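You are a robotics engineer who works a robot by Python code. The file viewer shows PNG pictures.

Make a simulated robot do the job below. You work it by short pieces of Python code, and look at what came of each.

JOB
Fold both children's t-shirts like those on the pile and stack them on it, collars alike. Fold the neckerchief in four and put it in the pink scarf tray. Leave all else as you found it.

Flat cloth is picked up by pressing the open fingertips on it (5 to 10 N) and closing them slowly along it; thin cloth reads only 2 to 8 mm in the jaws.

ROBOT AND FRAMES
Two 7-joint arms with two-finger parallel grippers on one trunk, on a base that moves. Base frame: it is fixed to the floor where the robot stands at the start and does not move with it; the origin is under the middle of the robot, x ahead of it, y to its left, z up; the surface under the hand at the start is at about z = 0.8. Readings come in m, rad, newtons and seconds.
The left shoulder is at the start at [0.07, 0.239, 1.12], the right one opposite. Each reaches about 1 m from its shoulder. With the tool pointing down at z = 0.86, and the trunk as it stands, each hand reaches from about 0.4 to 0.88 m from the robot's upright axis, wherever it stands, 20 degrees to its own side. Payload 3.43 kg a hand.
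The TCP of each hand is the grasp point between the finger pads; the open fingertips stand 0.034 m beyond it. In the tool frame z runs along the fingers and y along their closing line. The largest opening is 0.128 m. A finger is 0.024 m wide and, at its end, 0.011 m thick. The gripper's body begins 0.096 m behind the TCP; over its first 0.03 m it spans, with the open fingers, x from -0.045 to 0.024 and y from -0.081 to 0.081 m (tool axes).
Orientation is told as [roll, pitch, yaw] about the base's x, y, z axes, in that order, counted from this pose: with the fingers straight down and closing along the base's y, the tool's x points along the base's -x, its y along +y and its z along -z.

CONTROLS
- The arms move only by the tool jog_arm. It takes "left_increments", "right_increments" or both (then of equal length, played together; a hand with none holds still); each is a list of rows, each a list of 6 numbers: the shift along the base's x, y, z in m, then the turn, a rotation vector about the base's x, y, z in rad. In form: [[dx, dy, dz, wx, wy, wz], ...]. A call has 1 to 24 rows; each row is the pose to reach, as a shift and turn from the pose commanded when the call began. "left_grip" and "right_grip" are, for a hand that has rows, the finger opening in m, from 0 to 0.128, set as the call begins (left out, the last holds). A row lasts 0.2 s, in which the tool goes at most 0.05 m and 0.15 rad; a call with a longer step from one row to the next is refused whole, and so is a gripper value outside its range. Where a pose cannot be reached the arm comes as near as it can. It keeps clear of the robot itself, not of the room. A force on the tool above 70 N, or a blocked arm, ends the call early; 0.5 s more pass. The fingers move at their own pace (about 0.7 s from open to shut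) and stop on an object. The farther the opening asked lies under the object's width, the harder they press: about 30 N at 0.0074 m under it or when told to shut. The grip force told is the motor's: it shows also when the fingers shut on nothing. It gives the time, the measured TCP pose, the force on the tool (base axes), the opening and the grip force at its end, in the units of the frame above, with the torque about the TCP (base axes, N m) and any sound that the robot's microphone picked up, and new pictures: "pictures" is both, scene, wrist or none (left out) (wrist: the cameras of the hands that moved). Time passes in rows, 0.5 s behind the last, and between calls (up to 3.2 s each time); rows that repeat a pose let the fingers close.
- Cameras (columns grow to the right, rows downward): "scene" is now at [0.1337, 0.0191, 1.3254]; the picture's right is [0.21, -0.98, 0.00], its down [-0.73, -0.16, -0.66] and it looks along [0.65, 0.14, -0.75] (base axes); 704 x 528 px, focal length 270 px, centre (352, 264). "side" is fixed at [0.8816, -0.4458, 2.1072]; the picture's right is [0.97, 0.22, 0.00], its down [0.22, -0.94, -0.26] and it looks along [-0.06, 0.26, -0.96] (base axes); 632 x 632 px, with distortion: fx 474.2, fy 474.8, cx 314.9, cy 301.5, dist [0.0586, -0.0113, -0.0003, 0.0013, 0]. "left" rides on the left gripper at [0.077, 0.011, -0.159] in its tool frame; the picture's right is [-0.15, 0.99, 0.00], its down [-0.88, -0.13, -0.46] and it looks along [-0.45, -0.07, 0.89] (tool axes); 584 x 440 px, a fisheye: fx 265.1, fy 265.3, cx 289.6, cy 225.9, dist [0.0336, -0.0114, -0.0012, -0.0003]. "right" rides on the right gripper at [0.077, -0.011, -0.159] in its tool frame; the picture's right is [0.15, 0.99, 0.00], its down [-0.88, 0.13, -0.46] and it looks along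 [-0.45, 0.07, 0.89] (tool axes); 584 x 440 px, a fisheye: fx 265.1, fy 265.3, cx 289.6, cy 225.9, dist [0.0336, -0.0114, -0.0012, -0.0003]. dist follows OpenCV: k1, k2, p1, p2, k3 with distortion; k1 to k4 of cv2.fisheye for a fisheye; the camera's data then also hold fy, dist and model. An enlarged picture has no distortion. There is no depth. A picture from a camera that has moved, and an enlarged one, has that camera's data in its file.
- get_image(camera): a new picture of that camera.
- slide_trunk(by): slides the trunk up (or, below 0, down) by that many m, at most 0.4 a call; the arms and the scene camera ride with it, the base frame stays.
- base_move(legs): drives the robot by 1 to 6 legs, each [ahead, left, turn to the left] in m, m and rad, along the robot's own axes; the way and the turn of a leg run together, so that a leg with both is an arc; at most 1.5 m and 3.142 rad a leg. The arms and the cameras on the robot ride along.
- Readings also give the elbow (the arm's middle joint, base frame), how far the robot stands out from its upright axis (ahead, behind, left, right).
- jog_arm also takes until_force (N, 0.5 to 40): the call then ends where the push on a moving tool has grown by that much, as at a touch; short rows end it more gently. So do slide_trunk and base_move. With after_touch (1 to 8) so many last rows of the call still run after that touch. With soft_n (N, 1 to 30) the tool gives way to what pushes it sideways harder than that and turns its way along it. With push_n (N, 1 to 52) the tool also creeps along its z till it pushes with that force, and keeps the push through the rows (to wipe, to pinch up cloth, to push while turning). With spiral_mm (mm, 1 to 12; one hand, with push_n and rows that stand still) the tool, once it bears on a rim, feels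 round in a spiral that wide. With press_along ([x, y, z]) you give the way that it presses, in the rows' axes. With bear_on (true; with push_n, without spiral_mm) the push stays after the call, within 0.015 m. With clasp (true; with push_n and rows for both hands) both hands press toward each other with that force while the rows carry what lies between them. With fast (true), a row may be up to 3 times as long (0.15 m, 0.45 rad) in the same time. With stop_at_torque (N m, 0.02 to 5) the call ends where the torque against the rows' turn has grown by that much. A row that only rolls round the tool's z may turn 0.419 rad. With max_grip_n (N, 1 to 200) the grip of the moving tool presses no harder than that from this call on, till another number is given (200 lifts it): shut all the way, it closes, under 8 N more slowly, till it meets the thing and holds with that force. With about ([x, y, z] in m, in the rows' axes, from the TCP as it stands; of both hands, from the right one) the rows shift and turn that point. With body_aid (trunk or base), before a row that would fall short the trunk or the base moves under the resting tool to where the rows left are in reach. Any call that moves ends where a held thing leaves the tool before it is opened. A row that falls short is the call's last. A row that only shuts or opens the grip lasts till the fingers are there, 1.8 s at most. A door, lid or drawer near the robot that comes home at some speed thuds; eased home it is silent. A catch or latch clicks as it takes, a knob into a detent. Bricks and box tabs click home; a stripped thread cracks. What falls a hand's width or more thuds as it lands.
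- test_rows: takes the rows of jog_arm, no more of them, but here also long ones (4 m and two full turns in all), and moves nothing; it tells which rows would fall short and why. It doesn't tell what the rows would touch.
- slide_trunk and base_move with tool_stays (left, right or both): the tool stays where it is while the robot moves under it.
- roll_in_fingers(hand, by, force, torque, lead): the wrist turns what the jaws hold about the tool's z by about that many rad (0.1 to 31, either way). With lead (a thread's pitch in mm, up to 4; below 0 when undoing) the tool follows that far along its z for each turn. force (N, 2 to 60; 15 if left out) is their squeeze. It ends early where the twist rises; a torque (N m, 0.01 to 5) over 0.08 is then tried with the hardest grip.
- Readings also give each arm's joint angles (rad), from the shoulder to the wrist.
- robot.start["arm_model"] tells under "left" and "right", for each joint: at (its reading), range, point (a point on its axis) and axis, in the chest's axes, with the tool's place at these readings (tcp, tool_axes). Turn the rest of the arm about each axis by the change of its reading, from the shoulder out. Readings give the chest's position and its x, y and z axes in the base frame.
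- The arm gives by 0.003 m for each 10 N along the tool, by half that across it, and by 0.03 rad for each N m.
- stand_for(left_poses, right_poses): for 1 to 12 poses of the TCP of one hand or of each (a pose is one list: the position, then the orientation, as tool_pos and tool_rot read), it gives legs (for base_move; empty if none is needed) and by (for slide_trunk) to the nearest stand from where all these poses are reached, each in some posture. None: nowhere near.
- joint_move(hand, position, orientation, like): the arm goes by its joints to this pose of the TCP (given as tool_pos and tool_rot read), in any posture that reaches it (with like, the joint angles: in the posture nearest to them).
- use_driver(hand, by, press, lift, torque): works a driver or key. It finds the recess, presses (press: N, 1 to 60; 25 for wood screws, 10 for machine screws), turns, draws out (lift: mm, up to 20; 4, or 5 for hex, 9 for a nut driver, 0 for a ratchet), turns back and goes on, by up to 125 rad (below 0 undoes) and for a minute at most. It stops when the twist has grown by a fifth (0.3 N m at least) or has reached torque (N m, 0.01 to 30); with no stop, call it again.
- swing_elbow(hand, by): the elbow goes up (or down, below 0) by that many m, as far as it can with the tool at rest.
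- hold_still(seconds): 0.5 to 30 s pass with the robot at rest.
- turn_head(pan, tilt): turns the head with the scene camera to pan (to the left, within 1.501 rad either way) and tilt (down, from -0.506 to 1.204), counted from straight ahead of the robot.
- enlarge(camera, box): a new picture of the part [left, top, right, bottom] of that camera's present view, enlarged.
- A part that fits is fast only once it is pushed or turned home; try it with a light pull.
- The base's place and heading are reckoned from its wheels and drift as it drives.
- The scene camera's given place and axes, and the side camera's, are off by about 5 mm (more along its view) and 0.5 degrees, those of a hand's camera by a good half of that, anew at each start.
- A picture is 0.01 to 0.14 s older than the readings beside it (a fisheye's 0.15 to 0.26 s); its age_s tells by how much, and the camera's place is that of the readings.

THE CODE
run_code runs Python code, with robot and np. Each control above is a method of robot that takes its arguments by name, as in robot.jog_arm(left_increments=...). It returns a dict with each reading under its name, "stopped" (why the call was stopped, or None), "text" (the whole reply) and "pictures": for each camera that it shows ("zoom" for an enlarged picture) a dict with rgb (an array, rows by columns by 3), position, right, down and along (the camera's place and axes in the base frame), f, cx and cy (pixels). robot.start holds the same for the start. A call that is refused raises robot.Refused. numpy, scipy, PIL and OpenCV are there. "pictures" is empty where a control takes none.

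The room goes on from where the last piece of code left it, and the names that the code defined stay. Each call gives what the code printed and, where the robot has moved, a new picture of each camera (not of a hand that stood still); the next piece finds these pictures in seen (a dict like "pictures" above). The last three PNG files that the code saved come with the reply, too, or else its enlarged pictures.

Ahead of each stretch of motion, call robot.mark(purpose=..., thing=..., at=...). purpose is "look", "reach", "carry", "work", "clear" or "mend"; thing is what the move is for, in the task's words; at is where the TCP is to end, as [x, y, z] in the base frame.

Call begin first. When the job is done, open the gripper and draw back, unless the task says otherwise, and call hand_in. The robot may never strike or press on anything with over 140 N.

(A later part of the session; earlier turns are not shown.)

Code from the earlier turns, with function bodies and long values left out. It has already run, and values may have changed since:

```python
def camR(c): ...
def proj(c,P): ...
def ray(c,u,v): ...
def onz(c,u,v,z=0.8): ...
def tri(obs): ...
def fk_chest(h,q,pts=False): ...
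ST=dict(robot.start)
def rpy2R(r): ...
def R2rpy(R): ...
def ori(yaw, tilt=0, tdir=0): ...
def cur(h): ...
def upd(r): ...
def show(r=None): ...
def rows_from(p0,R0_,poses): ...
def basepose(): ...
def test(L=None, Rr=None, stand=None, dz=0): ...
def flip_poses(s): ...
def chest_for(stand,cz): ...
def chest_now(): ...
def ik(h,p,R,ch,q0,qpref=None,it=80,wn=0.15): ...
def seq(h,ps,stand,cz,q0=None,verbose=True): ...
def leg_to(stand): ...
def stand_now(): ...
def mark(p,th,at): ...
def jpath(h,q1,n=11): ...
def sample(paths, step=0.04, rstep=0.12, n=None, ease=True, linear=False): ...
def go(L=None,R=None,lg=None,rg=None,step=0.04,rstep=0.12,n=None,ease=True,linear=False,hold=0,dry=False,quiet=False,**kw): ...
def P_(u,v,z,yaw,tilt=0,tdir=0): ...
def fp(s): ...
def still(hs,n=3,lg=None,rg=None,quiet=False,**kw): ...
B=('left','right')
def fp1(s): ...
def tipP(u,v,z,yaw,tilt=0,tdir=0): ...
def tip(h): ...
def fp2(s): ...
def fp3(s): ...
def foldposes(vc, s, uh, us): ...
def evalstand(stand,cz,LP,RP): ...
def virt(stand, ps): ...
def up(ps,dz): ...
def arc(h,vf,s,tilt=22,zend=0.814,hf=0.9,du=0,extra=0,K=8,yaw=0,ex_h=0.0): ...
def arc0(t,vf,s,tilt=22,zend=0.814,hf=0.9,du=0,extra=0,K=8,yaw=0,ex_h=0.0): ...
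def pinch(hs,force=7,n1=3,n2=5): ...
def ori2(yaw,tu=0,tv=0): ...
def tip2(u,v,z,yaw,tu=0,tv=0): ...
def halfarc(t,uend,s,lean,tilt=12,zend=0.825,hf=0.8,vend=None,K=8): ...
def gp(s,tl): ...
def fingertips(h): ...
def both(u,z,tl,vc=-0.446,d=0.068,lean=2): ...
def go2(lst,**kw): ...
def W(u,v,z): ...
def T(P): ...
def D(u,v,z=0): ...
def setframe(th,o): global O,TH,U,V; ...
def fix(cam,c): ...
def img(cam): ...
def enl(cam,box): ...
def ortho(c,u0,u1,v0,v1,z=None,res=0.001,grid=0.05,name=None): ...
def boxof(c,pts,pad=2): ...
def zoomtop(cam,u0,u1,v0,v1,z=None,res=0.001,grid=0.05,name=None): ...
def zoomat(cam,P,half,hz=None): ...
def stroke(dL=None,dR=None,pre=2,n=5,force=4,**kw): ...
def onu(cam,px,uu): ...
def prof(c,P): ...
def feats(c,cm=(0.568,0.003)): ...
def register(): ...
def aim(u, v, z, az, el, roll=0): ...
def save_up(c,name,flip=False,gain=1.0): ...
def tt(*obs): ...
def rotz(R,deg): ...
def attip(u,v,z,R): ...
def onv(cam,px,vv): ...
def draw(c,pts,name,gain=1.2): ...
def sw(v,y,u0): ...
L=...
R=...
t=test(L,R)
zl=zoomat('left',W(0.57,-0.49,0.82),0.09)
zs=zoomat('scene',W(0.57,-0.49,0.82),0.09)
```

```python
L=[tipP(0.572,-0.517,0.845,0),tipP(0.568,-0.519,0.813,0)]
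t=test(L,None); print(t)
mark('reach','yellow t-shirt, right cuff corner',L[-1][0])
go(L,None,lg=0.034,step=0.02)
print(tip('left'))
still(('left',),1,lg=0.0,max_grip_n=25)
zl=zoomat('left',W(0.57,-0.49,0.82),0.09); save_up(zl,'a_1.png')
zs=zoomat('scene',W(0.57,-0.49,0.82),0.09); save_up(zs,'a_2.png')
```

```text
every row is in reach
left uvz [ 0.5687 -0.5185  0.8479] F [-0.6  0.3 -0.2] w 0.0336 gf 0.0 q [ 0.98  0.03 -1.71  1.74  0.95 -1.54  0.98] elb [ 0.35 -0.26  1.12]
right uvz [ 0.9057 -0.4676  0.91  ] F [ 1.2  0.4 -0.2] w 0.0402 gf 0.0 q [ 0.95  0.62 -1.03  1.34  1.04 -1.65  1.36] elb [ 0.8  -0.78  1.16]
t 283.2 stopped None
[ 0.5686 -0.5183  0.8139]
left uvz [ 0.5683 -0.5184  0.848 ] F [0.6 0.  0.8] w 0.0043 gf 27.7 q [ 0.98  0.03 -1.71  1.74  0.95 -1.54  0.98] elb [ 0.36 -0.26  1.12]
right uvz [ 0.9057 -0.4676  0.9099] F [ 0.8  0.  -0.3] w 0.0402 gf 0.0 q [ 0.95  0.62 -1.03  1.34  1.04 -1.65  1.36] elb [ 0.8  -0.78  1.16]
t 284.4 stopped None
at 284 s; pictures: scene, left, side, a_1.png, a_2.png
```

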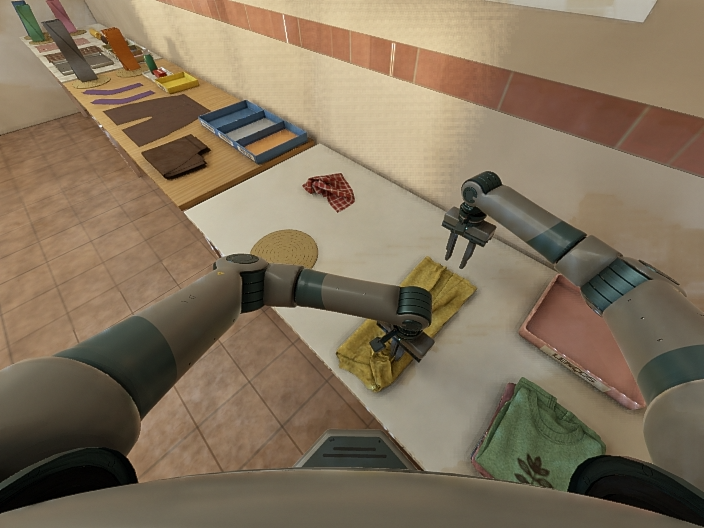

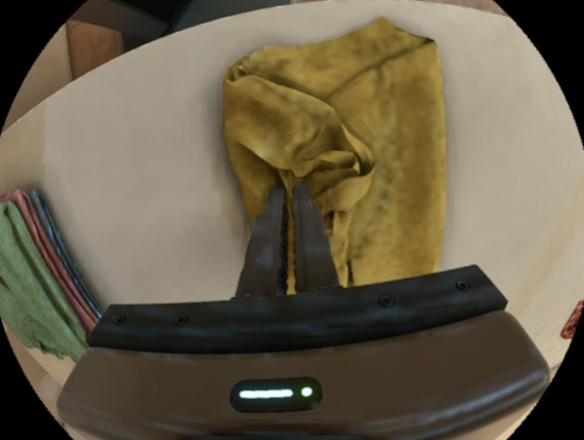

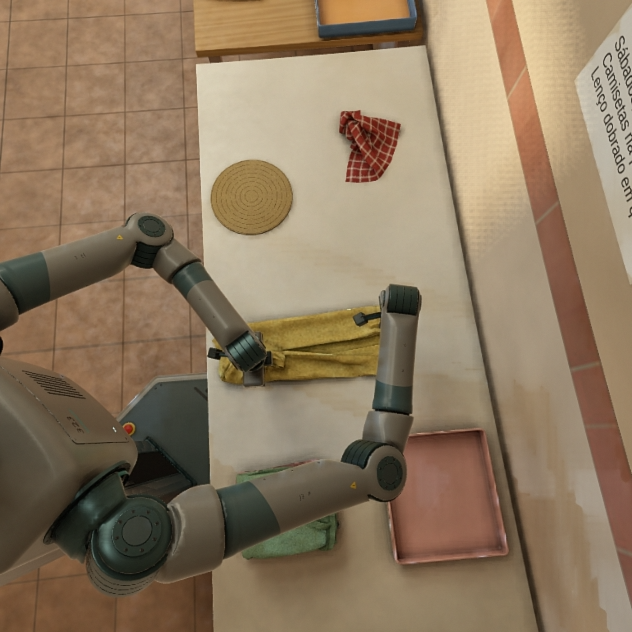

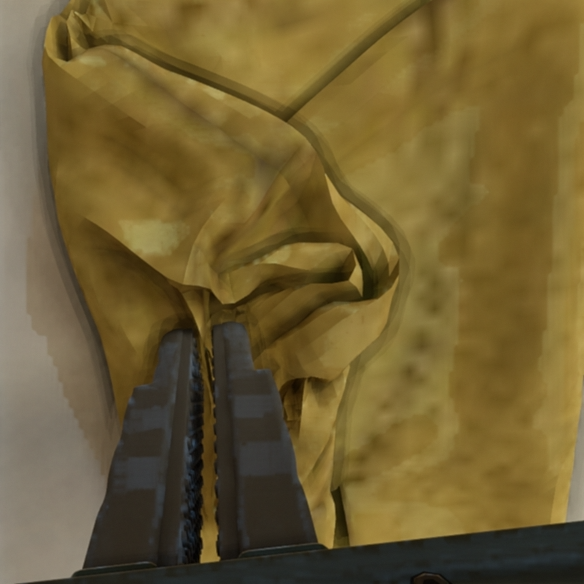

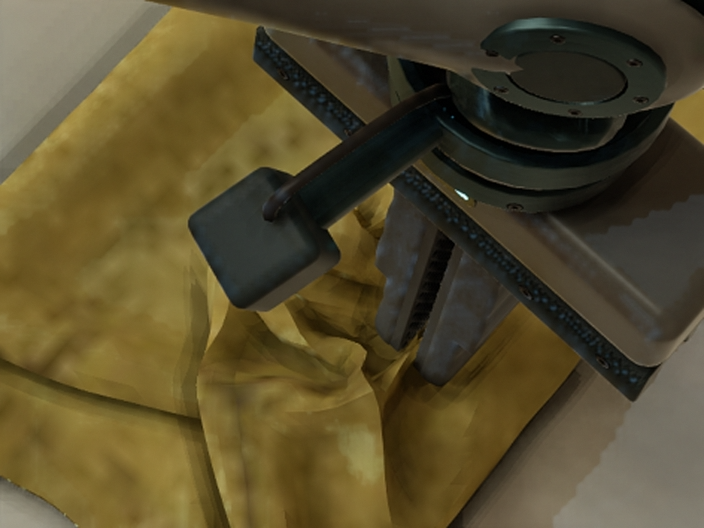

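```python
L=[tipP(0.569,-0.514,0.832,0,4,-90),tipP(0.572,-0.495,0.852,0,10,-90)]
mark('work','yellow t-shirt, lay the right sleeve flat',W(0.583,-0.42,0.853))
go(L,None,step=0.02)
zl=zoomat('left',W(0.57,-0.49,0.82),0.11); save_up(zl,'a_1.png')
zs=zoomat('scene',W(0.57,-0.49,0.82),0.11); save_up(zs,'a_2.png')
```

```text
left uvz [ 0.5727 -0.4908  0.8871] F [-0.4 -0.3  0.3] w 0.0042 gf 27.3 q [ 1.    0.15 -1.58  1.78  1.12 -1.46  0.85] elb [ 0.32 -0.22  1.13]
right uvz [ 0.9058 -0.4676  0.9099] F [ 0.6 -0.7 -0.4] w 0.0402 gf 0.1 q [ 0.94  0.62 -1.03  1.34  1.04 -1.65  1.36] elb [ 0.8  -0.78  1.16]
t 285.6 stopped None
at 286 s; pictures: scene, left, side, a_1.png, a_2.png
```

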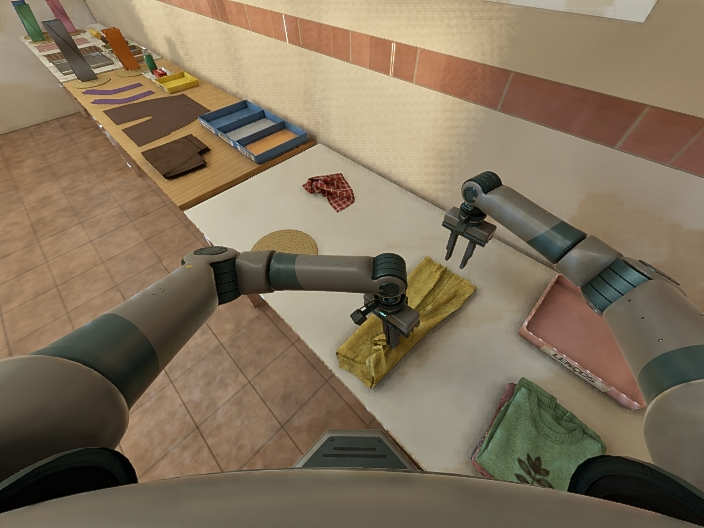

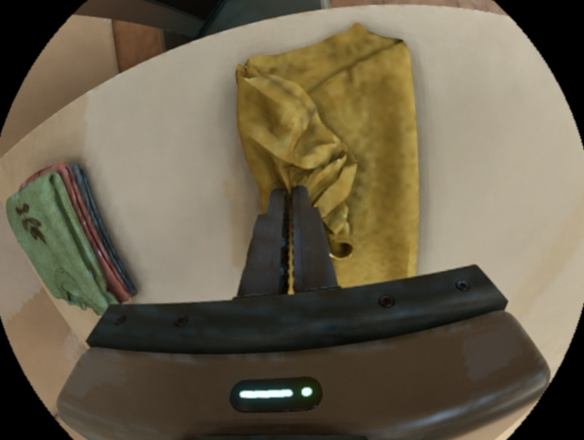

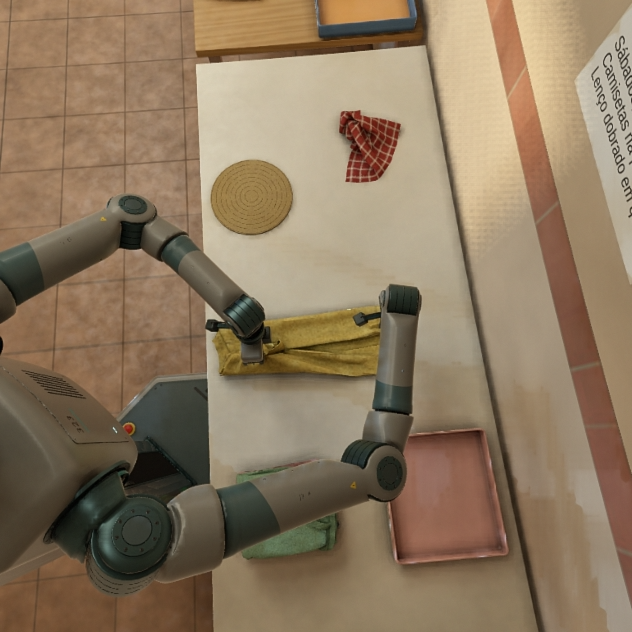

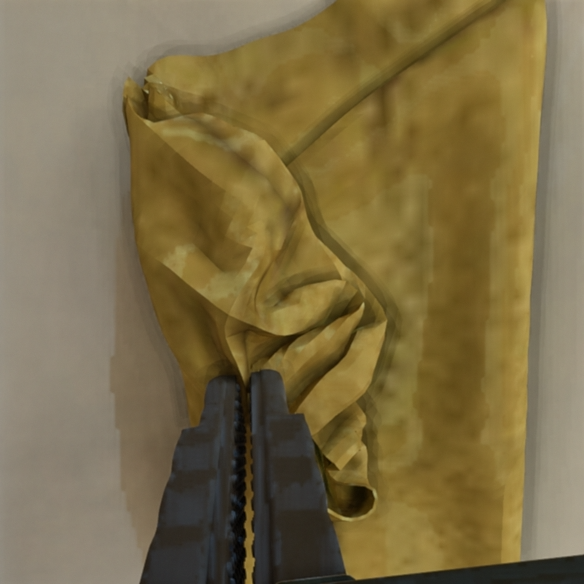

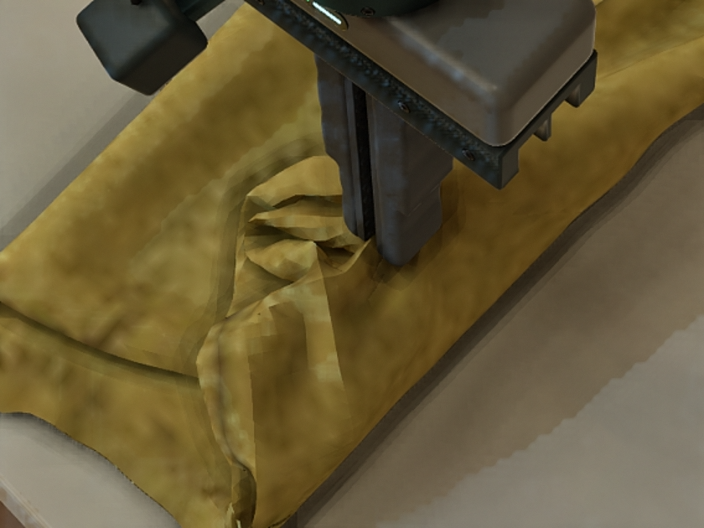

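```python
L=[tipP(0.570,-0.525,0.846,0,4,-90),tipP(0.568,-0.542,0.828,0),tipP(0.568,-0.538,0.814,0)]
mark('mend','yellow t-shirt, set the right flap back',L[-1][0])
go(L,None,step=0.02)
still(('left',),2,lg=0.07)
zl=zoomat('left',W(0.57,-0.49,0.82),0.11); save_up(zl,'a_1.png')
zs=zoomat('scene',W(0.57,-0.49,0.82),0.11); save_up(zs,'a_2.png')
zc=zoomtop('side',0.38,1.0,-0.8,-0.2,0.81,0.0008,name='a_side.png')
```

```text
left uvz [ 0.5662 -0.5378  0.8454] F [ 0.6 -1.1  3.5] w 0.0042 gf 27.2 q [ 0.96  0.   -1.72  1.74  0.94 -1.54  1.01] elb [ 0.36 -0.27  1.11]
right uvz [ 0.9054 -0.4675  0.9102] F [-0.2  0.6 -0.5] w 0.0402 gf 0.0 q [ 0.95  0.62 -1.03  1.34  1.04 -1.65  1.36] elb [ 0.8  -0.78  1.16]
t 287.0 stopped None
left uvz [ 0.567  -0.5378  0.8452] F [-0.6 -0.2  0.7] w 0.0697 gf 0.0 q [ 0.96  0.   -1.72  1.74  0.94 -1.54  1.01] elb [ 0.36 -0.27  1.11]
right uvz [ 0.9057 -0.4676  0.9099] F [-0.8 -0.4 -0.2] w 0.0402 gf 0.1 q [ 0.95  0.62 -1.03  1.34  1.04 -1.65  1.36] elb [ 0.8  -0.78  1.16]
t 288.0 stopped None
at 288 s; pictures: scene, left, side, a_1.png, a_2.png, a_side.png
```

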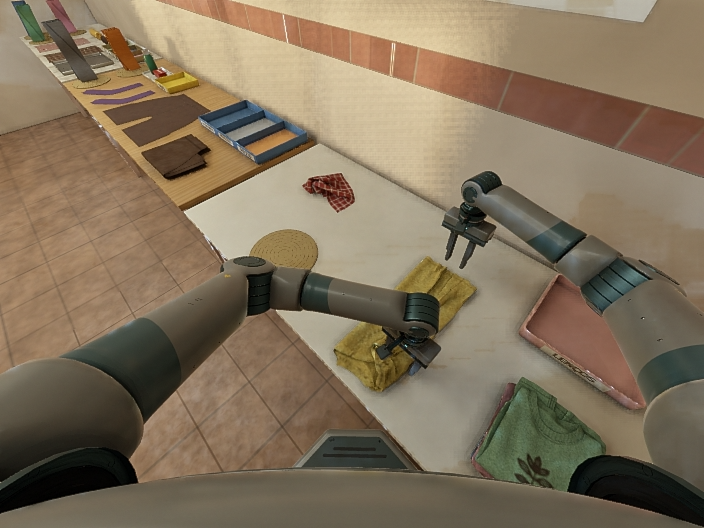

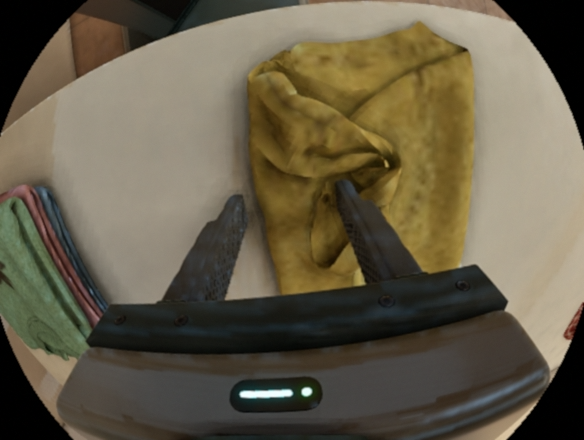

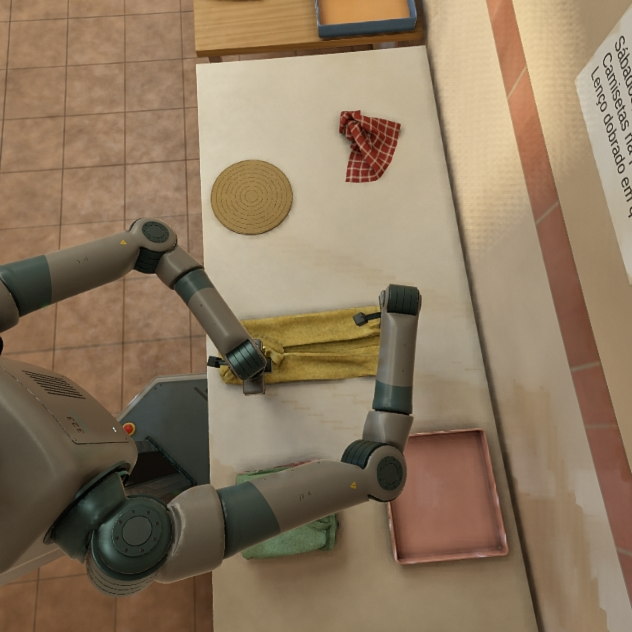

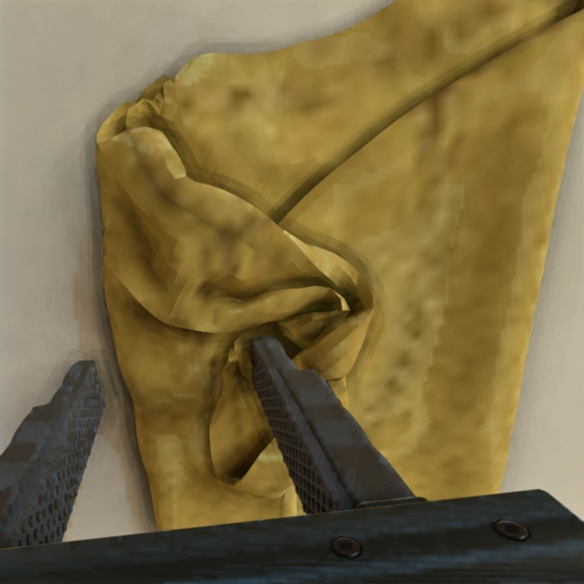

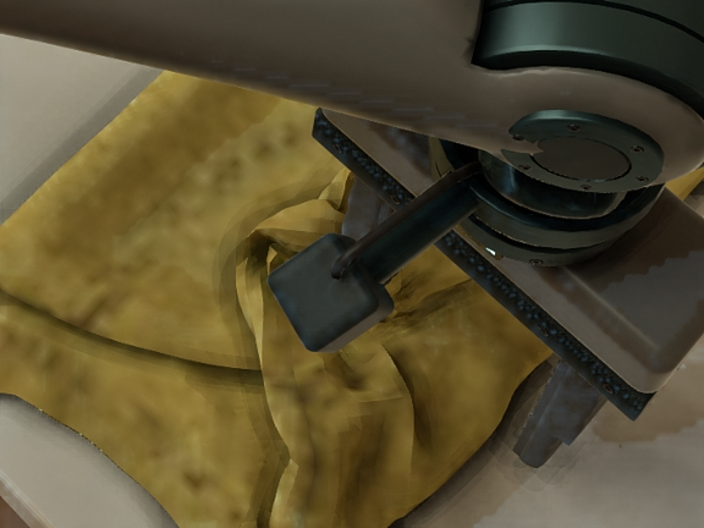

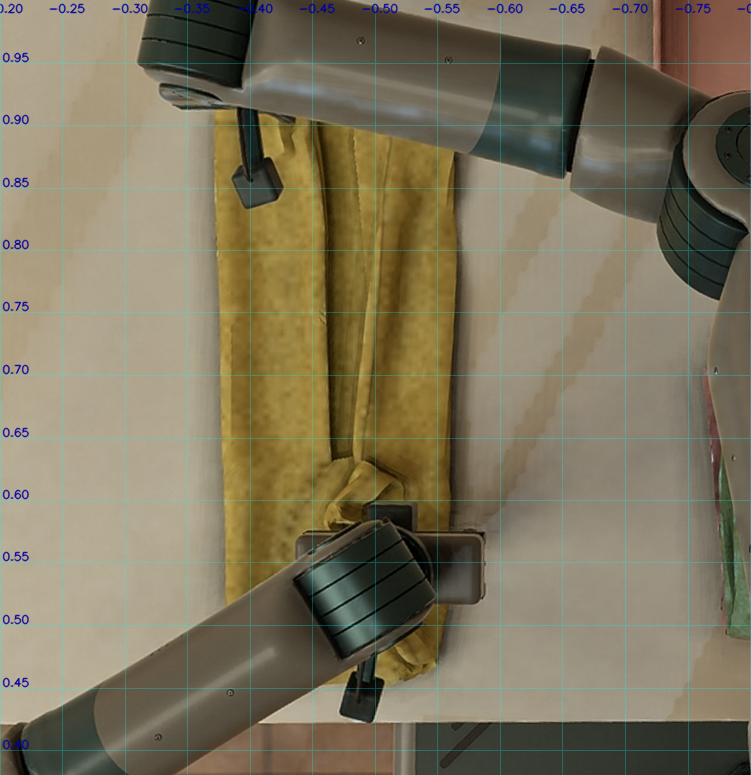

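```python
def inner(u,v,z,tl,w=0.07,s=-1):
    a=np.radians(tl); d=w/2+0.0055
    return tipP(u,v+s*d*np.cos(a),z+d*np.sin(a),0,tl,90*s)
L=[inner(0.569,-0.488,0.816,8),inner(0.574,-0.465,0.819,16),inner(0.582,-0.425,0.820,18),inner(0.586,-0.408,0.835,16),inner(0.586,-0.412,0.875,8)]
t=test(L,None); print(t)
mark('work','yellow t-shirt, smooth the right sleeve',L[-1][0])
go(L,None,step=0.016)
zl=zoomat('left',W(0.57,-0.47,0.82),0.12); save_up(zl,'a_1.png')
zs=zoomat('scene',W(0.57,-0.47,0.82),0.12); save_up(zs,'a_2.png')
zc=zoomtop('side',0.38,1.0,-0.8,-0.2,0.81,0.0008,name='a_side.png')
```

```text
every row is in reach
left uvz [ 0.5846 -0.4466  0.9172] F [ 0.7 -0.2 -0.4] w 0.0697 gf 0.0 q [ 1.09  0.19 -1.57  1.78  1.18 -1.48  0.81] elb [ 0.32 -0.19  1.16]
right uvz [ 0.9057 -0.4674  0.9099] F [-0.2 -0.1  0.2] w 0.0402 gf 0.0 q [ 0.94  0.62 -1.03  1.34  1.04 -1.65  1.36] elb [ 0.8  -0.78  1.16]
t 291.1 stopped None
at 291 s; pictures: scene, left, side, a_1.png, a_2.png, a_side.png
```

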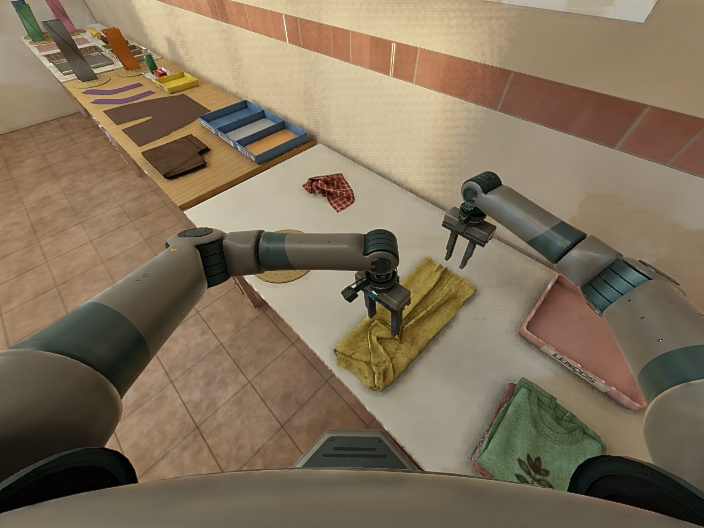

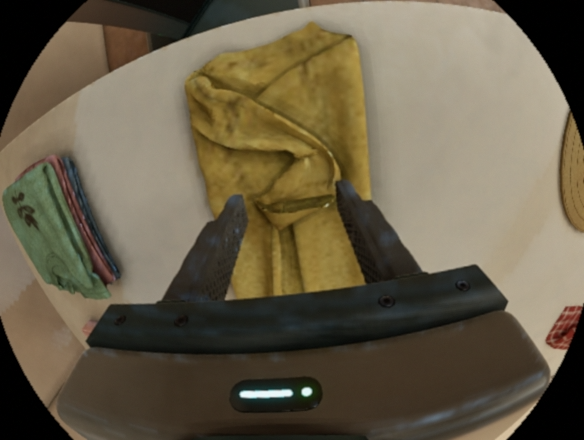

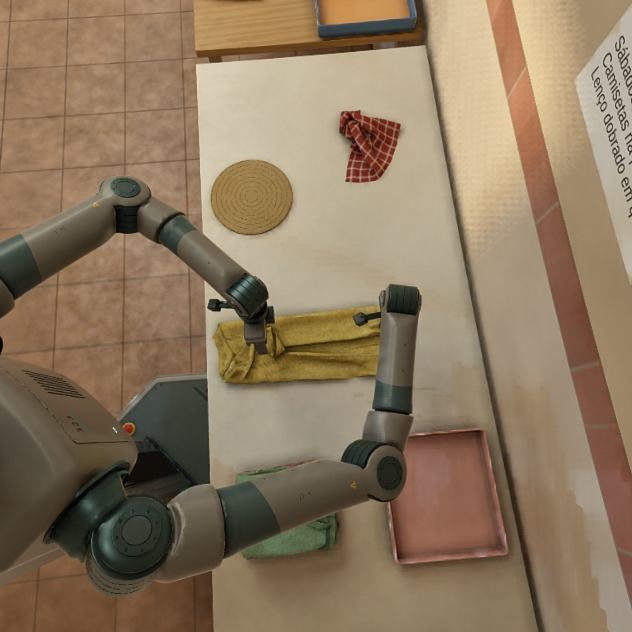

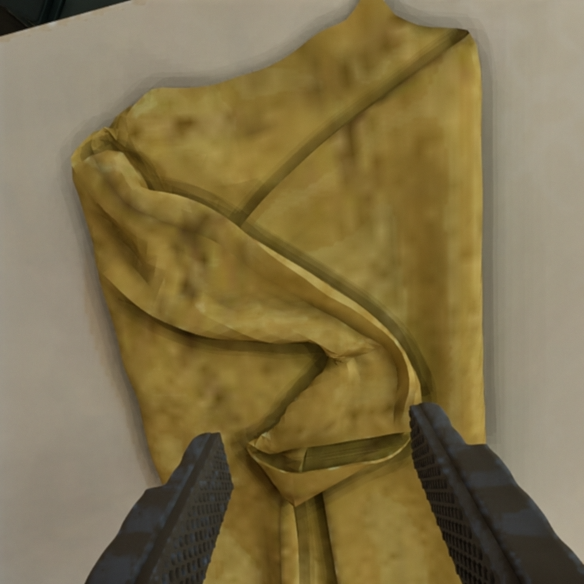

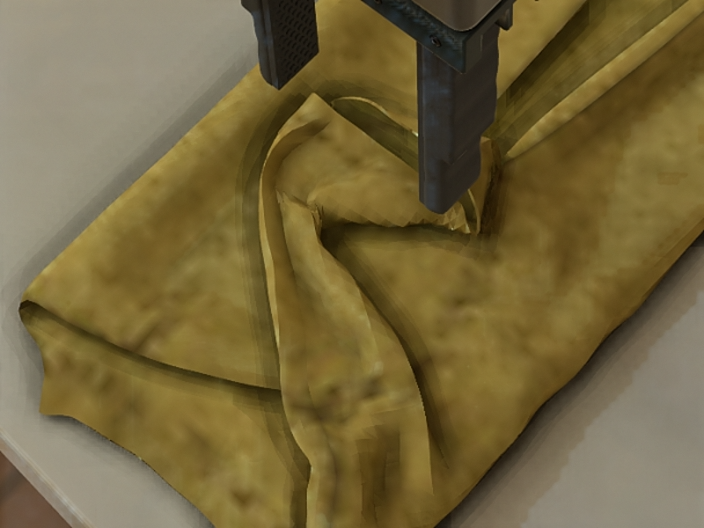

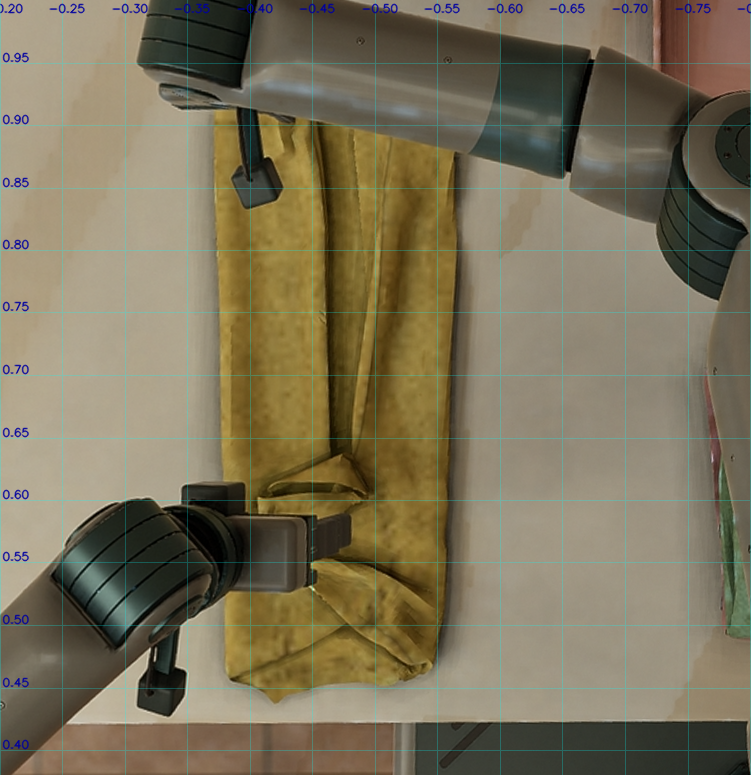

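```python
stand=(0.175,-0.463,0)
pre=both(0.865,0.885,6,-0.463,0.080,2)
Lp=virt(stand,[pre[0]]); Rp=virt(stand,[pre[1]])
print([T(p[0]).round(3) for p in Lp+Rp])
go(Lp,Rp,dry=True,step=0.045,rstep=0.14)
g=both(0.885,0.807,0,-0.463,0.069,2)
print(test([pre[0],g[0]],[pre[1],g[1]],stand=stand))
print(leg_to(stand))
print(ST.get('extent'), [k for k in ST.keys()])
```

```text
[array([ 0.644, -0.173,  0.919]), array([ 0.758, -0.289,  0.919])]
18 rows; every row is in reach
every row is in reach
[0.0618573817488423, 0.2516070926308891, -0.7775243212404923]
None ['stopped', 'text', 'time', 'left_tool_pos', 'left_tool_rot', 'left_force', 'left_torque', 'left_grip_width', 'left_finger_force', 'left_joint angles', 'left_elbow', 'right_tool_pos', 'right_tool_rot', 'right_force', 'right_torque', 'right_grip_width', 'right_finger_force', 'right_joint angles', 'right_elbow', 'trunk travel left (down, up)', 'robot x, y, heading', 'stands out', 'chest position', 'chest axes', 'head pan, tilt', 'pictures', 'arm_model', "left joints allow a turn about the tool's z of", "right joints allow a turn about the tool's z of", 'left_mean force', 'right_mean force', 'right hand out of reach, approached as far as the arm can', 'left hand out of reach, approached as far as the arm can', 'left_still pressing with']
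at 291 s; pictures: scene, side
```

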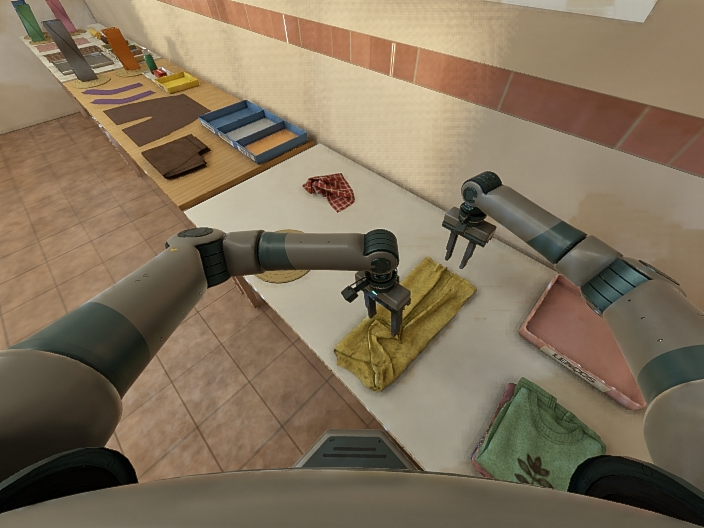

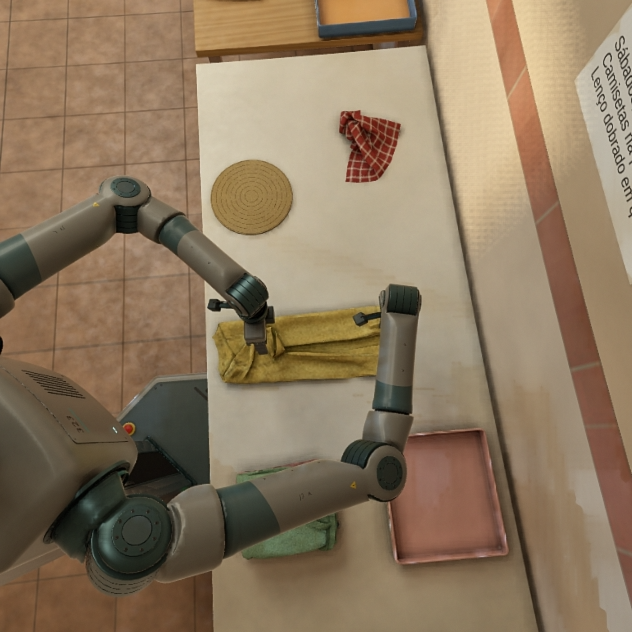

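```python
mark('reach','yellow t-shirt, hem corners',pre[0][0])
go(Lp,Rp,lg=0.045,rg=0.045,step=0.045,rstep=0.14)
r=upd(robot.base_move(legs=[leg_to(stand)])); show(r)
register()
print(tip('left'),tip('right'))
cl=img('left'); cr=img('right')
ortho(cl,0.7,1.0,-0.65,-0.28,0.806,0.0006,0.05,'a_l.png')
ortho(cr,0.7,1.0,-0.65,-0.28,0.806,0.0006,0.05,'a_r.png')
zc=zoomtop('scene',0.38,1.0,-0.7,-0.25,0.808,0.0008,name='a_sc.png')
```

```text
left uvz [ 0.6439 -0.174   0.9155] F [-0.6  0.3  1. ] w 0.0454 gf 0.0 q [ 1.26  0.34 -1.62  1.35  1.23 -1.27 -0.51] elb [ 0.29 -0.14  1.23]
right uvz [ 0.7586 -0.2872  0.9211] F [ 0.3 -0.4  0. ] w 0.0455 gf 0.1 q [ 1.15  0.35 -1.42  1.36  1.11 -1.4  -0.56] elb [ 0.78 -0.65  1.2 ]
t 295.8 stopped None
left uvz [ 0.865  -0.3963  0.9154] F [0.  0.5 0.1] w 0.0454 gf 0.1 q [ 1.26  0.34 -1.62  1.35  1.23 -1.27 -0.51] elb [ 0.65 -0.12  1.23]
right uvz [ 0.8632 -0.556   0.9201] F [-0.8 -0.2  0.4] w 0.0455 gf 0.0 q [ 1.15  0.35 -1.42  1.36  1.11 -1.4  -0.56] elb [ 0.62 -0.83  1.2 ]
t 298.2 stopped None
fit (array([ 0.4141, -0.0045]), 57, array([0.5692, 0.0024]), 62) dTH -2.95 O [0.0193 0.0225 0.    ] stand (np.float64(0.172), np.float64(-0.4633), np.float64(-0.73))
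[ 0.867  -0.3962  0.8816] [ 0.8656 -0.5535  0.8863]
at 298 s; pictures: scene, right, left, side, a_l.png, a_r.png, a_sc.png
```

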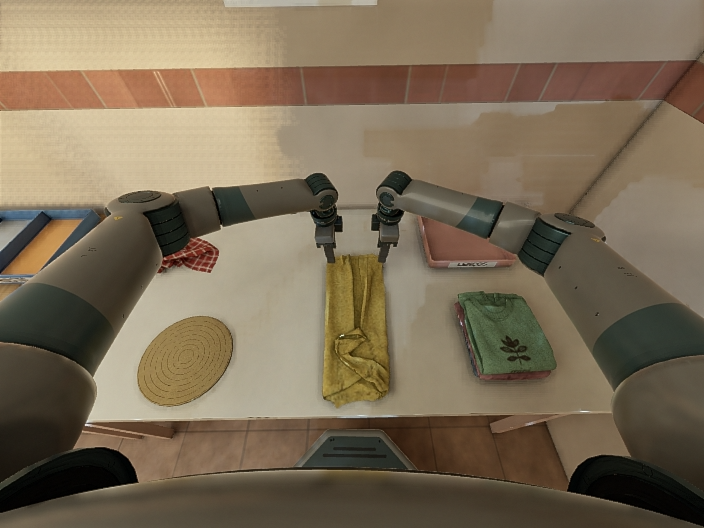

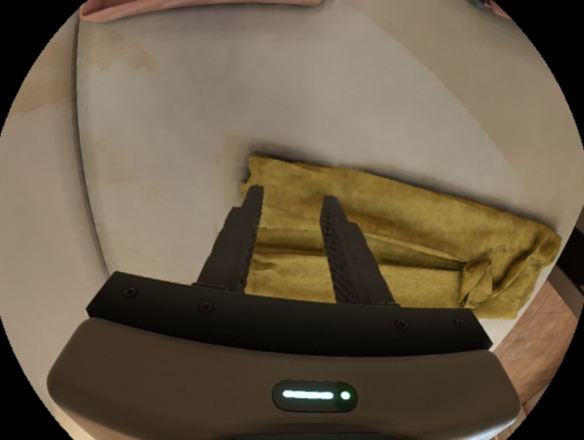

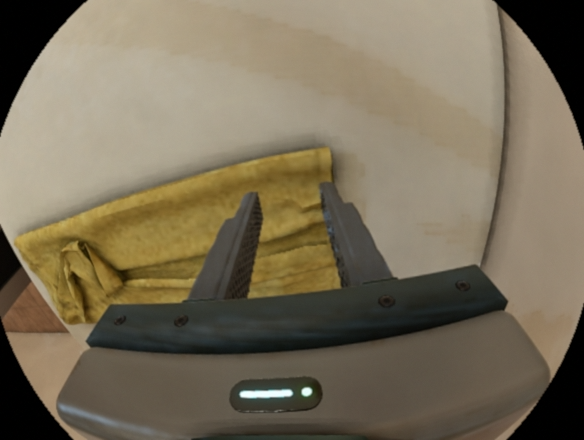

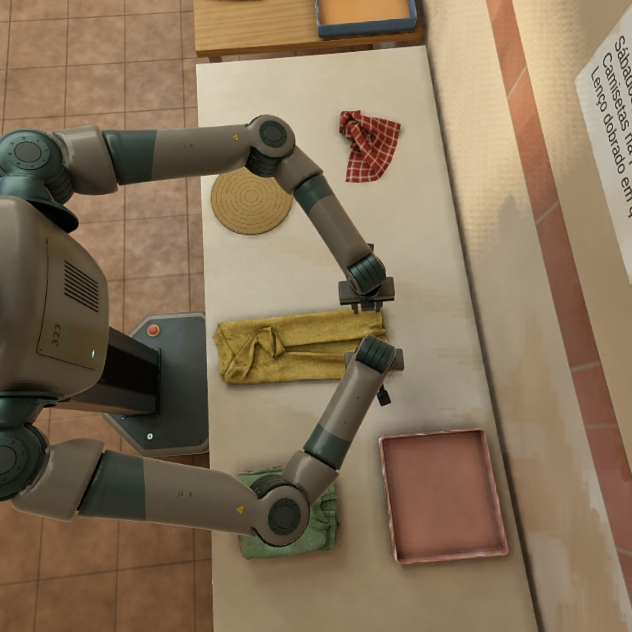

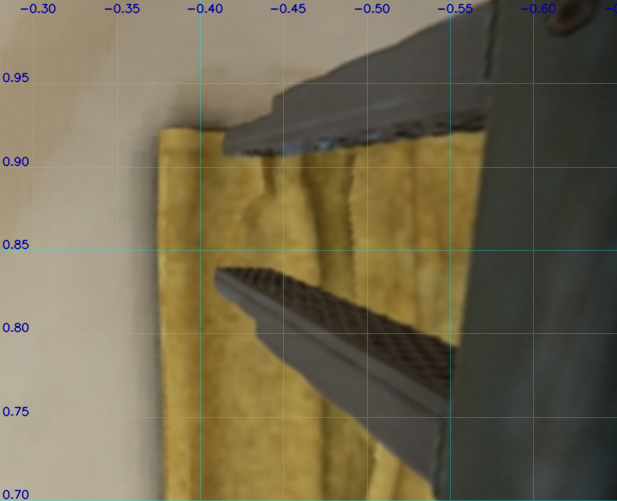

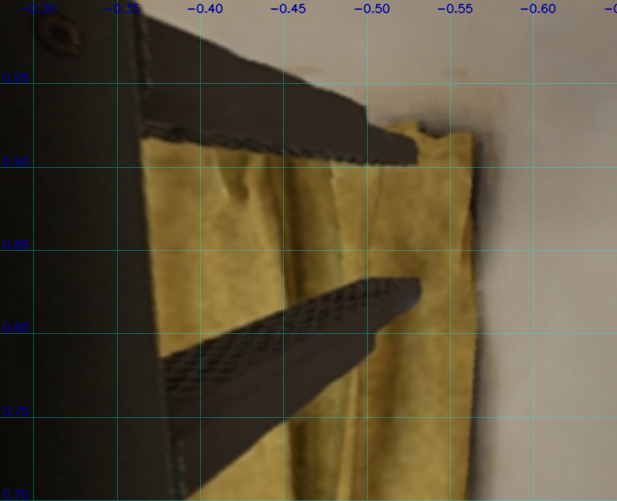

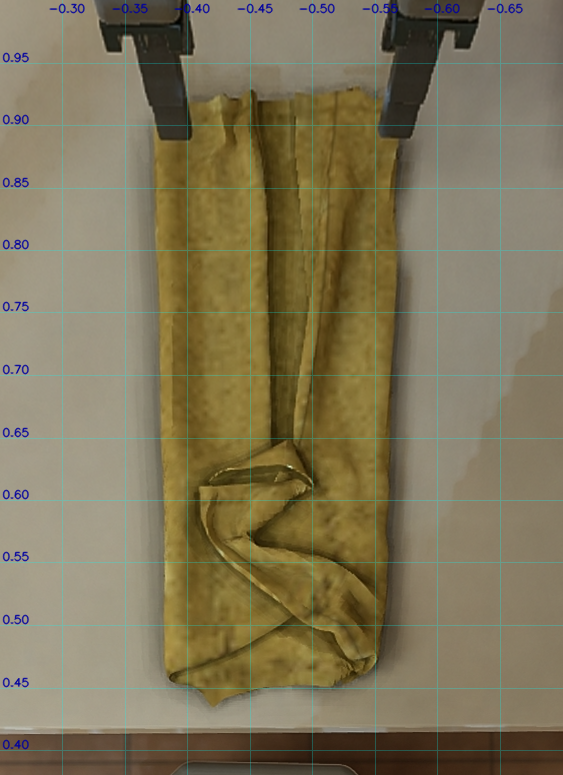

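```python
g1=both(0.884,0.84,1,-0.470,0.070,2); g=both(0.887,0.810,0,-0.470,0.069,2)
t=test([g1[0],g[0]],[g1[1],g[1]]); print(t)
if 'every row is in reach' in t:
    mark('reach','yellow t-shirt, hem corners',g[0][0])
    go2([g1,g],step=0.025)
    print(tip('left'),tip('right'))
    if max(tip('left')[2],tip('right')[2])<0.816:
        mark('work','yellow t-shirt, pinch the hem',g[0][0])
        pinch(B,8)
        print(tip('left'),tip('right'))
    zc=zoomtop('scene',0.38,1.0,-0.7,-0.25,0.808,0.0008,name='a_sc.png')
```

```text
every row is in reach
left uvz [ 0.8872 -0.3983  0.8443] F [ 0.  -0.1  0.7] w 0.0454 gf 0.0 q [ 1.17  0.19 -1.59  0.95  1.32 -1.23 -0.76] elb [ 0.64 -0.18  1.19]
right uvz [ 0.8872 -0.5412  0.8428] F [-0.1 -1.1  0.3] w 0.0455 gf 0.1 q [ 1.09  0.18 -1.41  0.94  1.17 -1.32 -0.82] elb [ 0.62 -0.75  1.17]
t 300.5 stopped None
[ 0.8873 -0.3995  0.8103] [ 0.8872 -0.5402  0.8088]
pressed [(0.8398, 9.5), (0.8379, 11.6)]
left uvz [ 0.8875 -0.3986  0.8398] F [-0.8 -0.6  7.9] w 0.0047 gf 26.2 q [ 1.16  0.18 -1.59  0.92  1.31 -1.23 -0.77] elb [ 0.64 -0.18  1.19]
right uvz [ 0.8865 -0.5414  0.8382] F [-1.5 -0.8  8.1] w 0.0055 gf 26.1 q [ 1.09  0.17 -1.4   0.9   1.17 -1.31 -0.84] elb [ 0.62 -0.75  1.16]
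t 304.3 stopped None
[ 0.8876 -0.3999  0.8058] [ 0.8866 -0.5401  0.8042]
at 304 s; pictures: scene, right, left, side, a_sc.png
```

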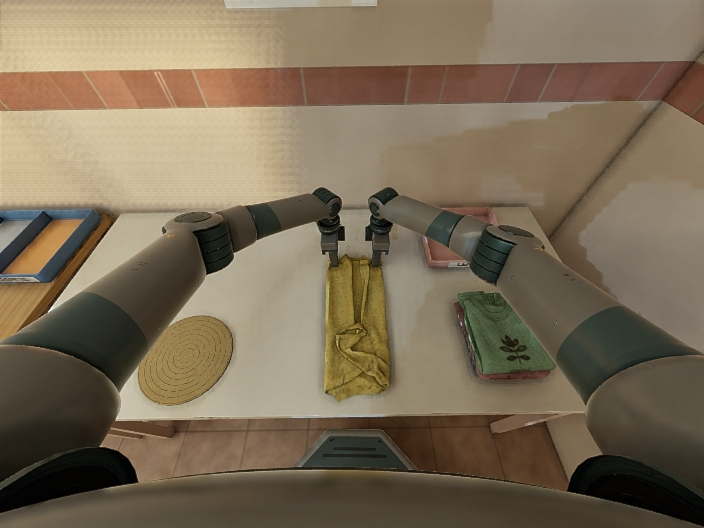

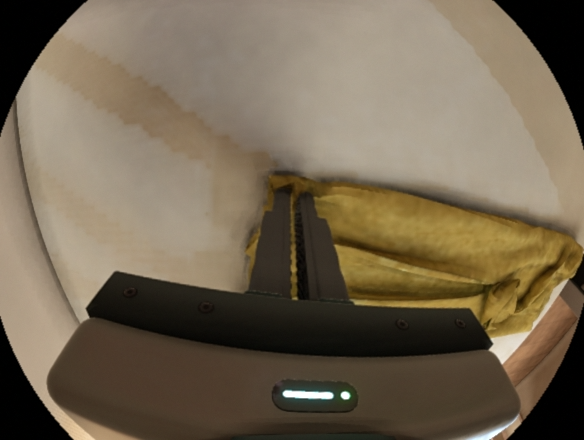

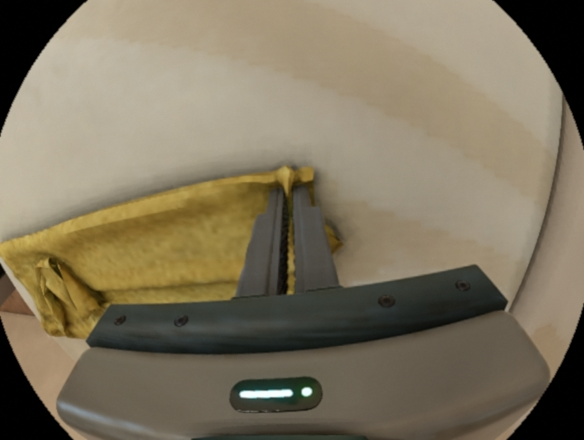

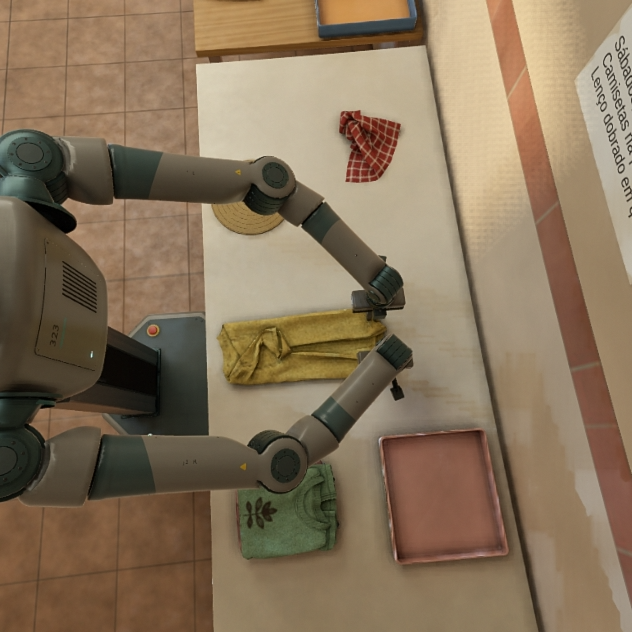

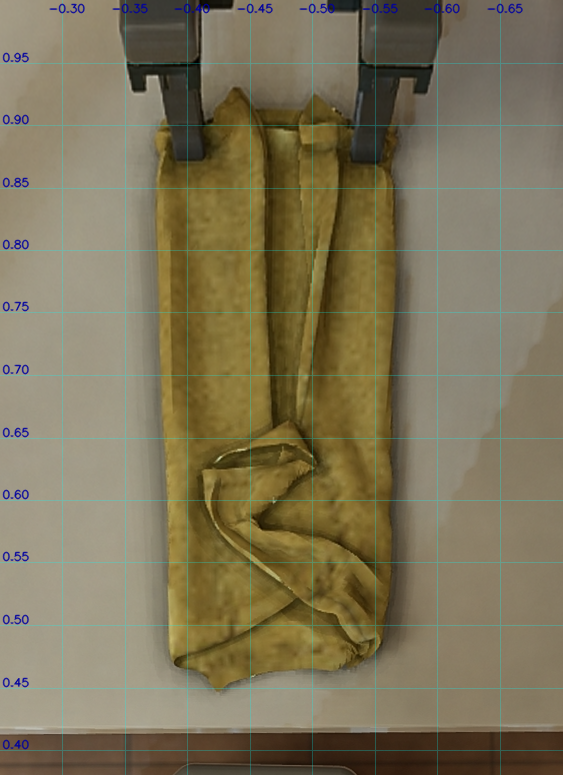

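```python
L=halfarc(tip('left'),0.539,1,2,tilt=12,zend=0.827,hf=0.85,vend=-0.403)
R=halfarc(tip('right'),0.539,-1,2,tilt=12,zend=0.829,hf=0.85,vend=-0.541)
t=test(L,R); print(t)
if 'every row is in reach' in t:
    mark('work','yellow t-shirt, fold hem up to the shoulders',L[-1][0])
    go(L,R,step=0.035)
    print(tip('left'),tip('right'))
    cl=img('left'); cr=img('right')
    zc=zoomtop('scene',0.38,0.85,-0.65,-0.29,0.815,0.0006,name='a_sc.png')
    zc=zoomtop('side',0.38,0.85,-0.65,-0.29,0.815,0.0006,name='a_side.png')
```

```text
every row is in reach
left uvz [ 0.5306 -0.3991  0.8552] F [-0.9  0.  -0.4] w 0.0047 gf 25.6 q [ 0.97  0.45 -1.87  2.25  0.59 -1.56  0.35] elb [ 0.57 -0.07  1.13]
right uvz [ 0.5332 -0.5428  0.8599] F [-0.7  0.4  0.6] w 0.0055 gf 26.0 q [ 0.82  0.51 -1.68  2.27  0.55 -1.65  0.17] elb [ 0.52 -0.89  1.09]
t 308.7 stopped None
[ 0.5376 -0.4001  0.822 ] [ 0.5402 -0.5418  0.8266]
at 309 s; pictures: scene, right, left, side, a_sc.png, a_side.png
```

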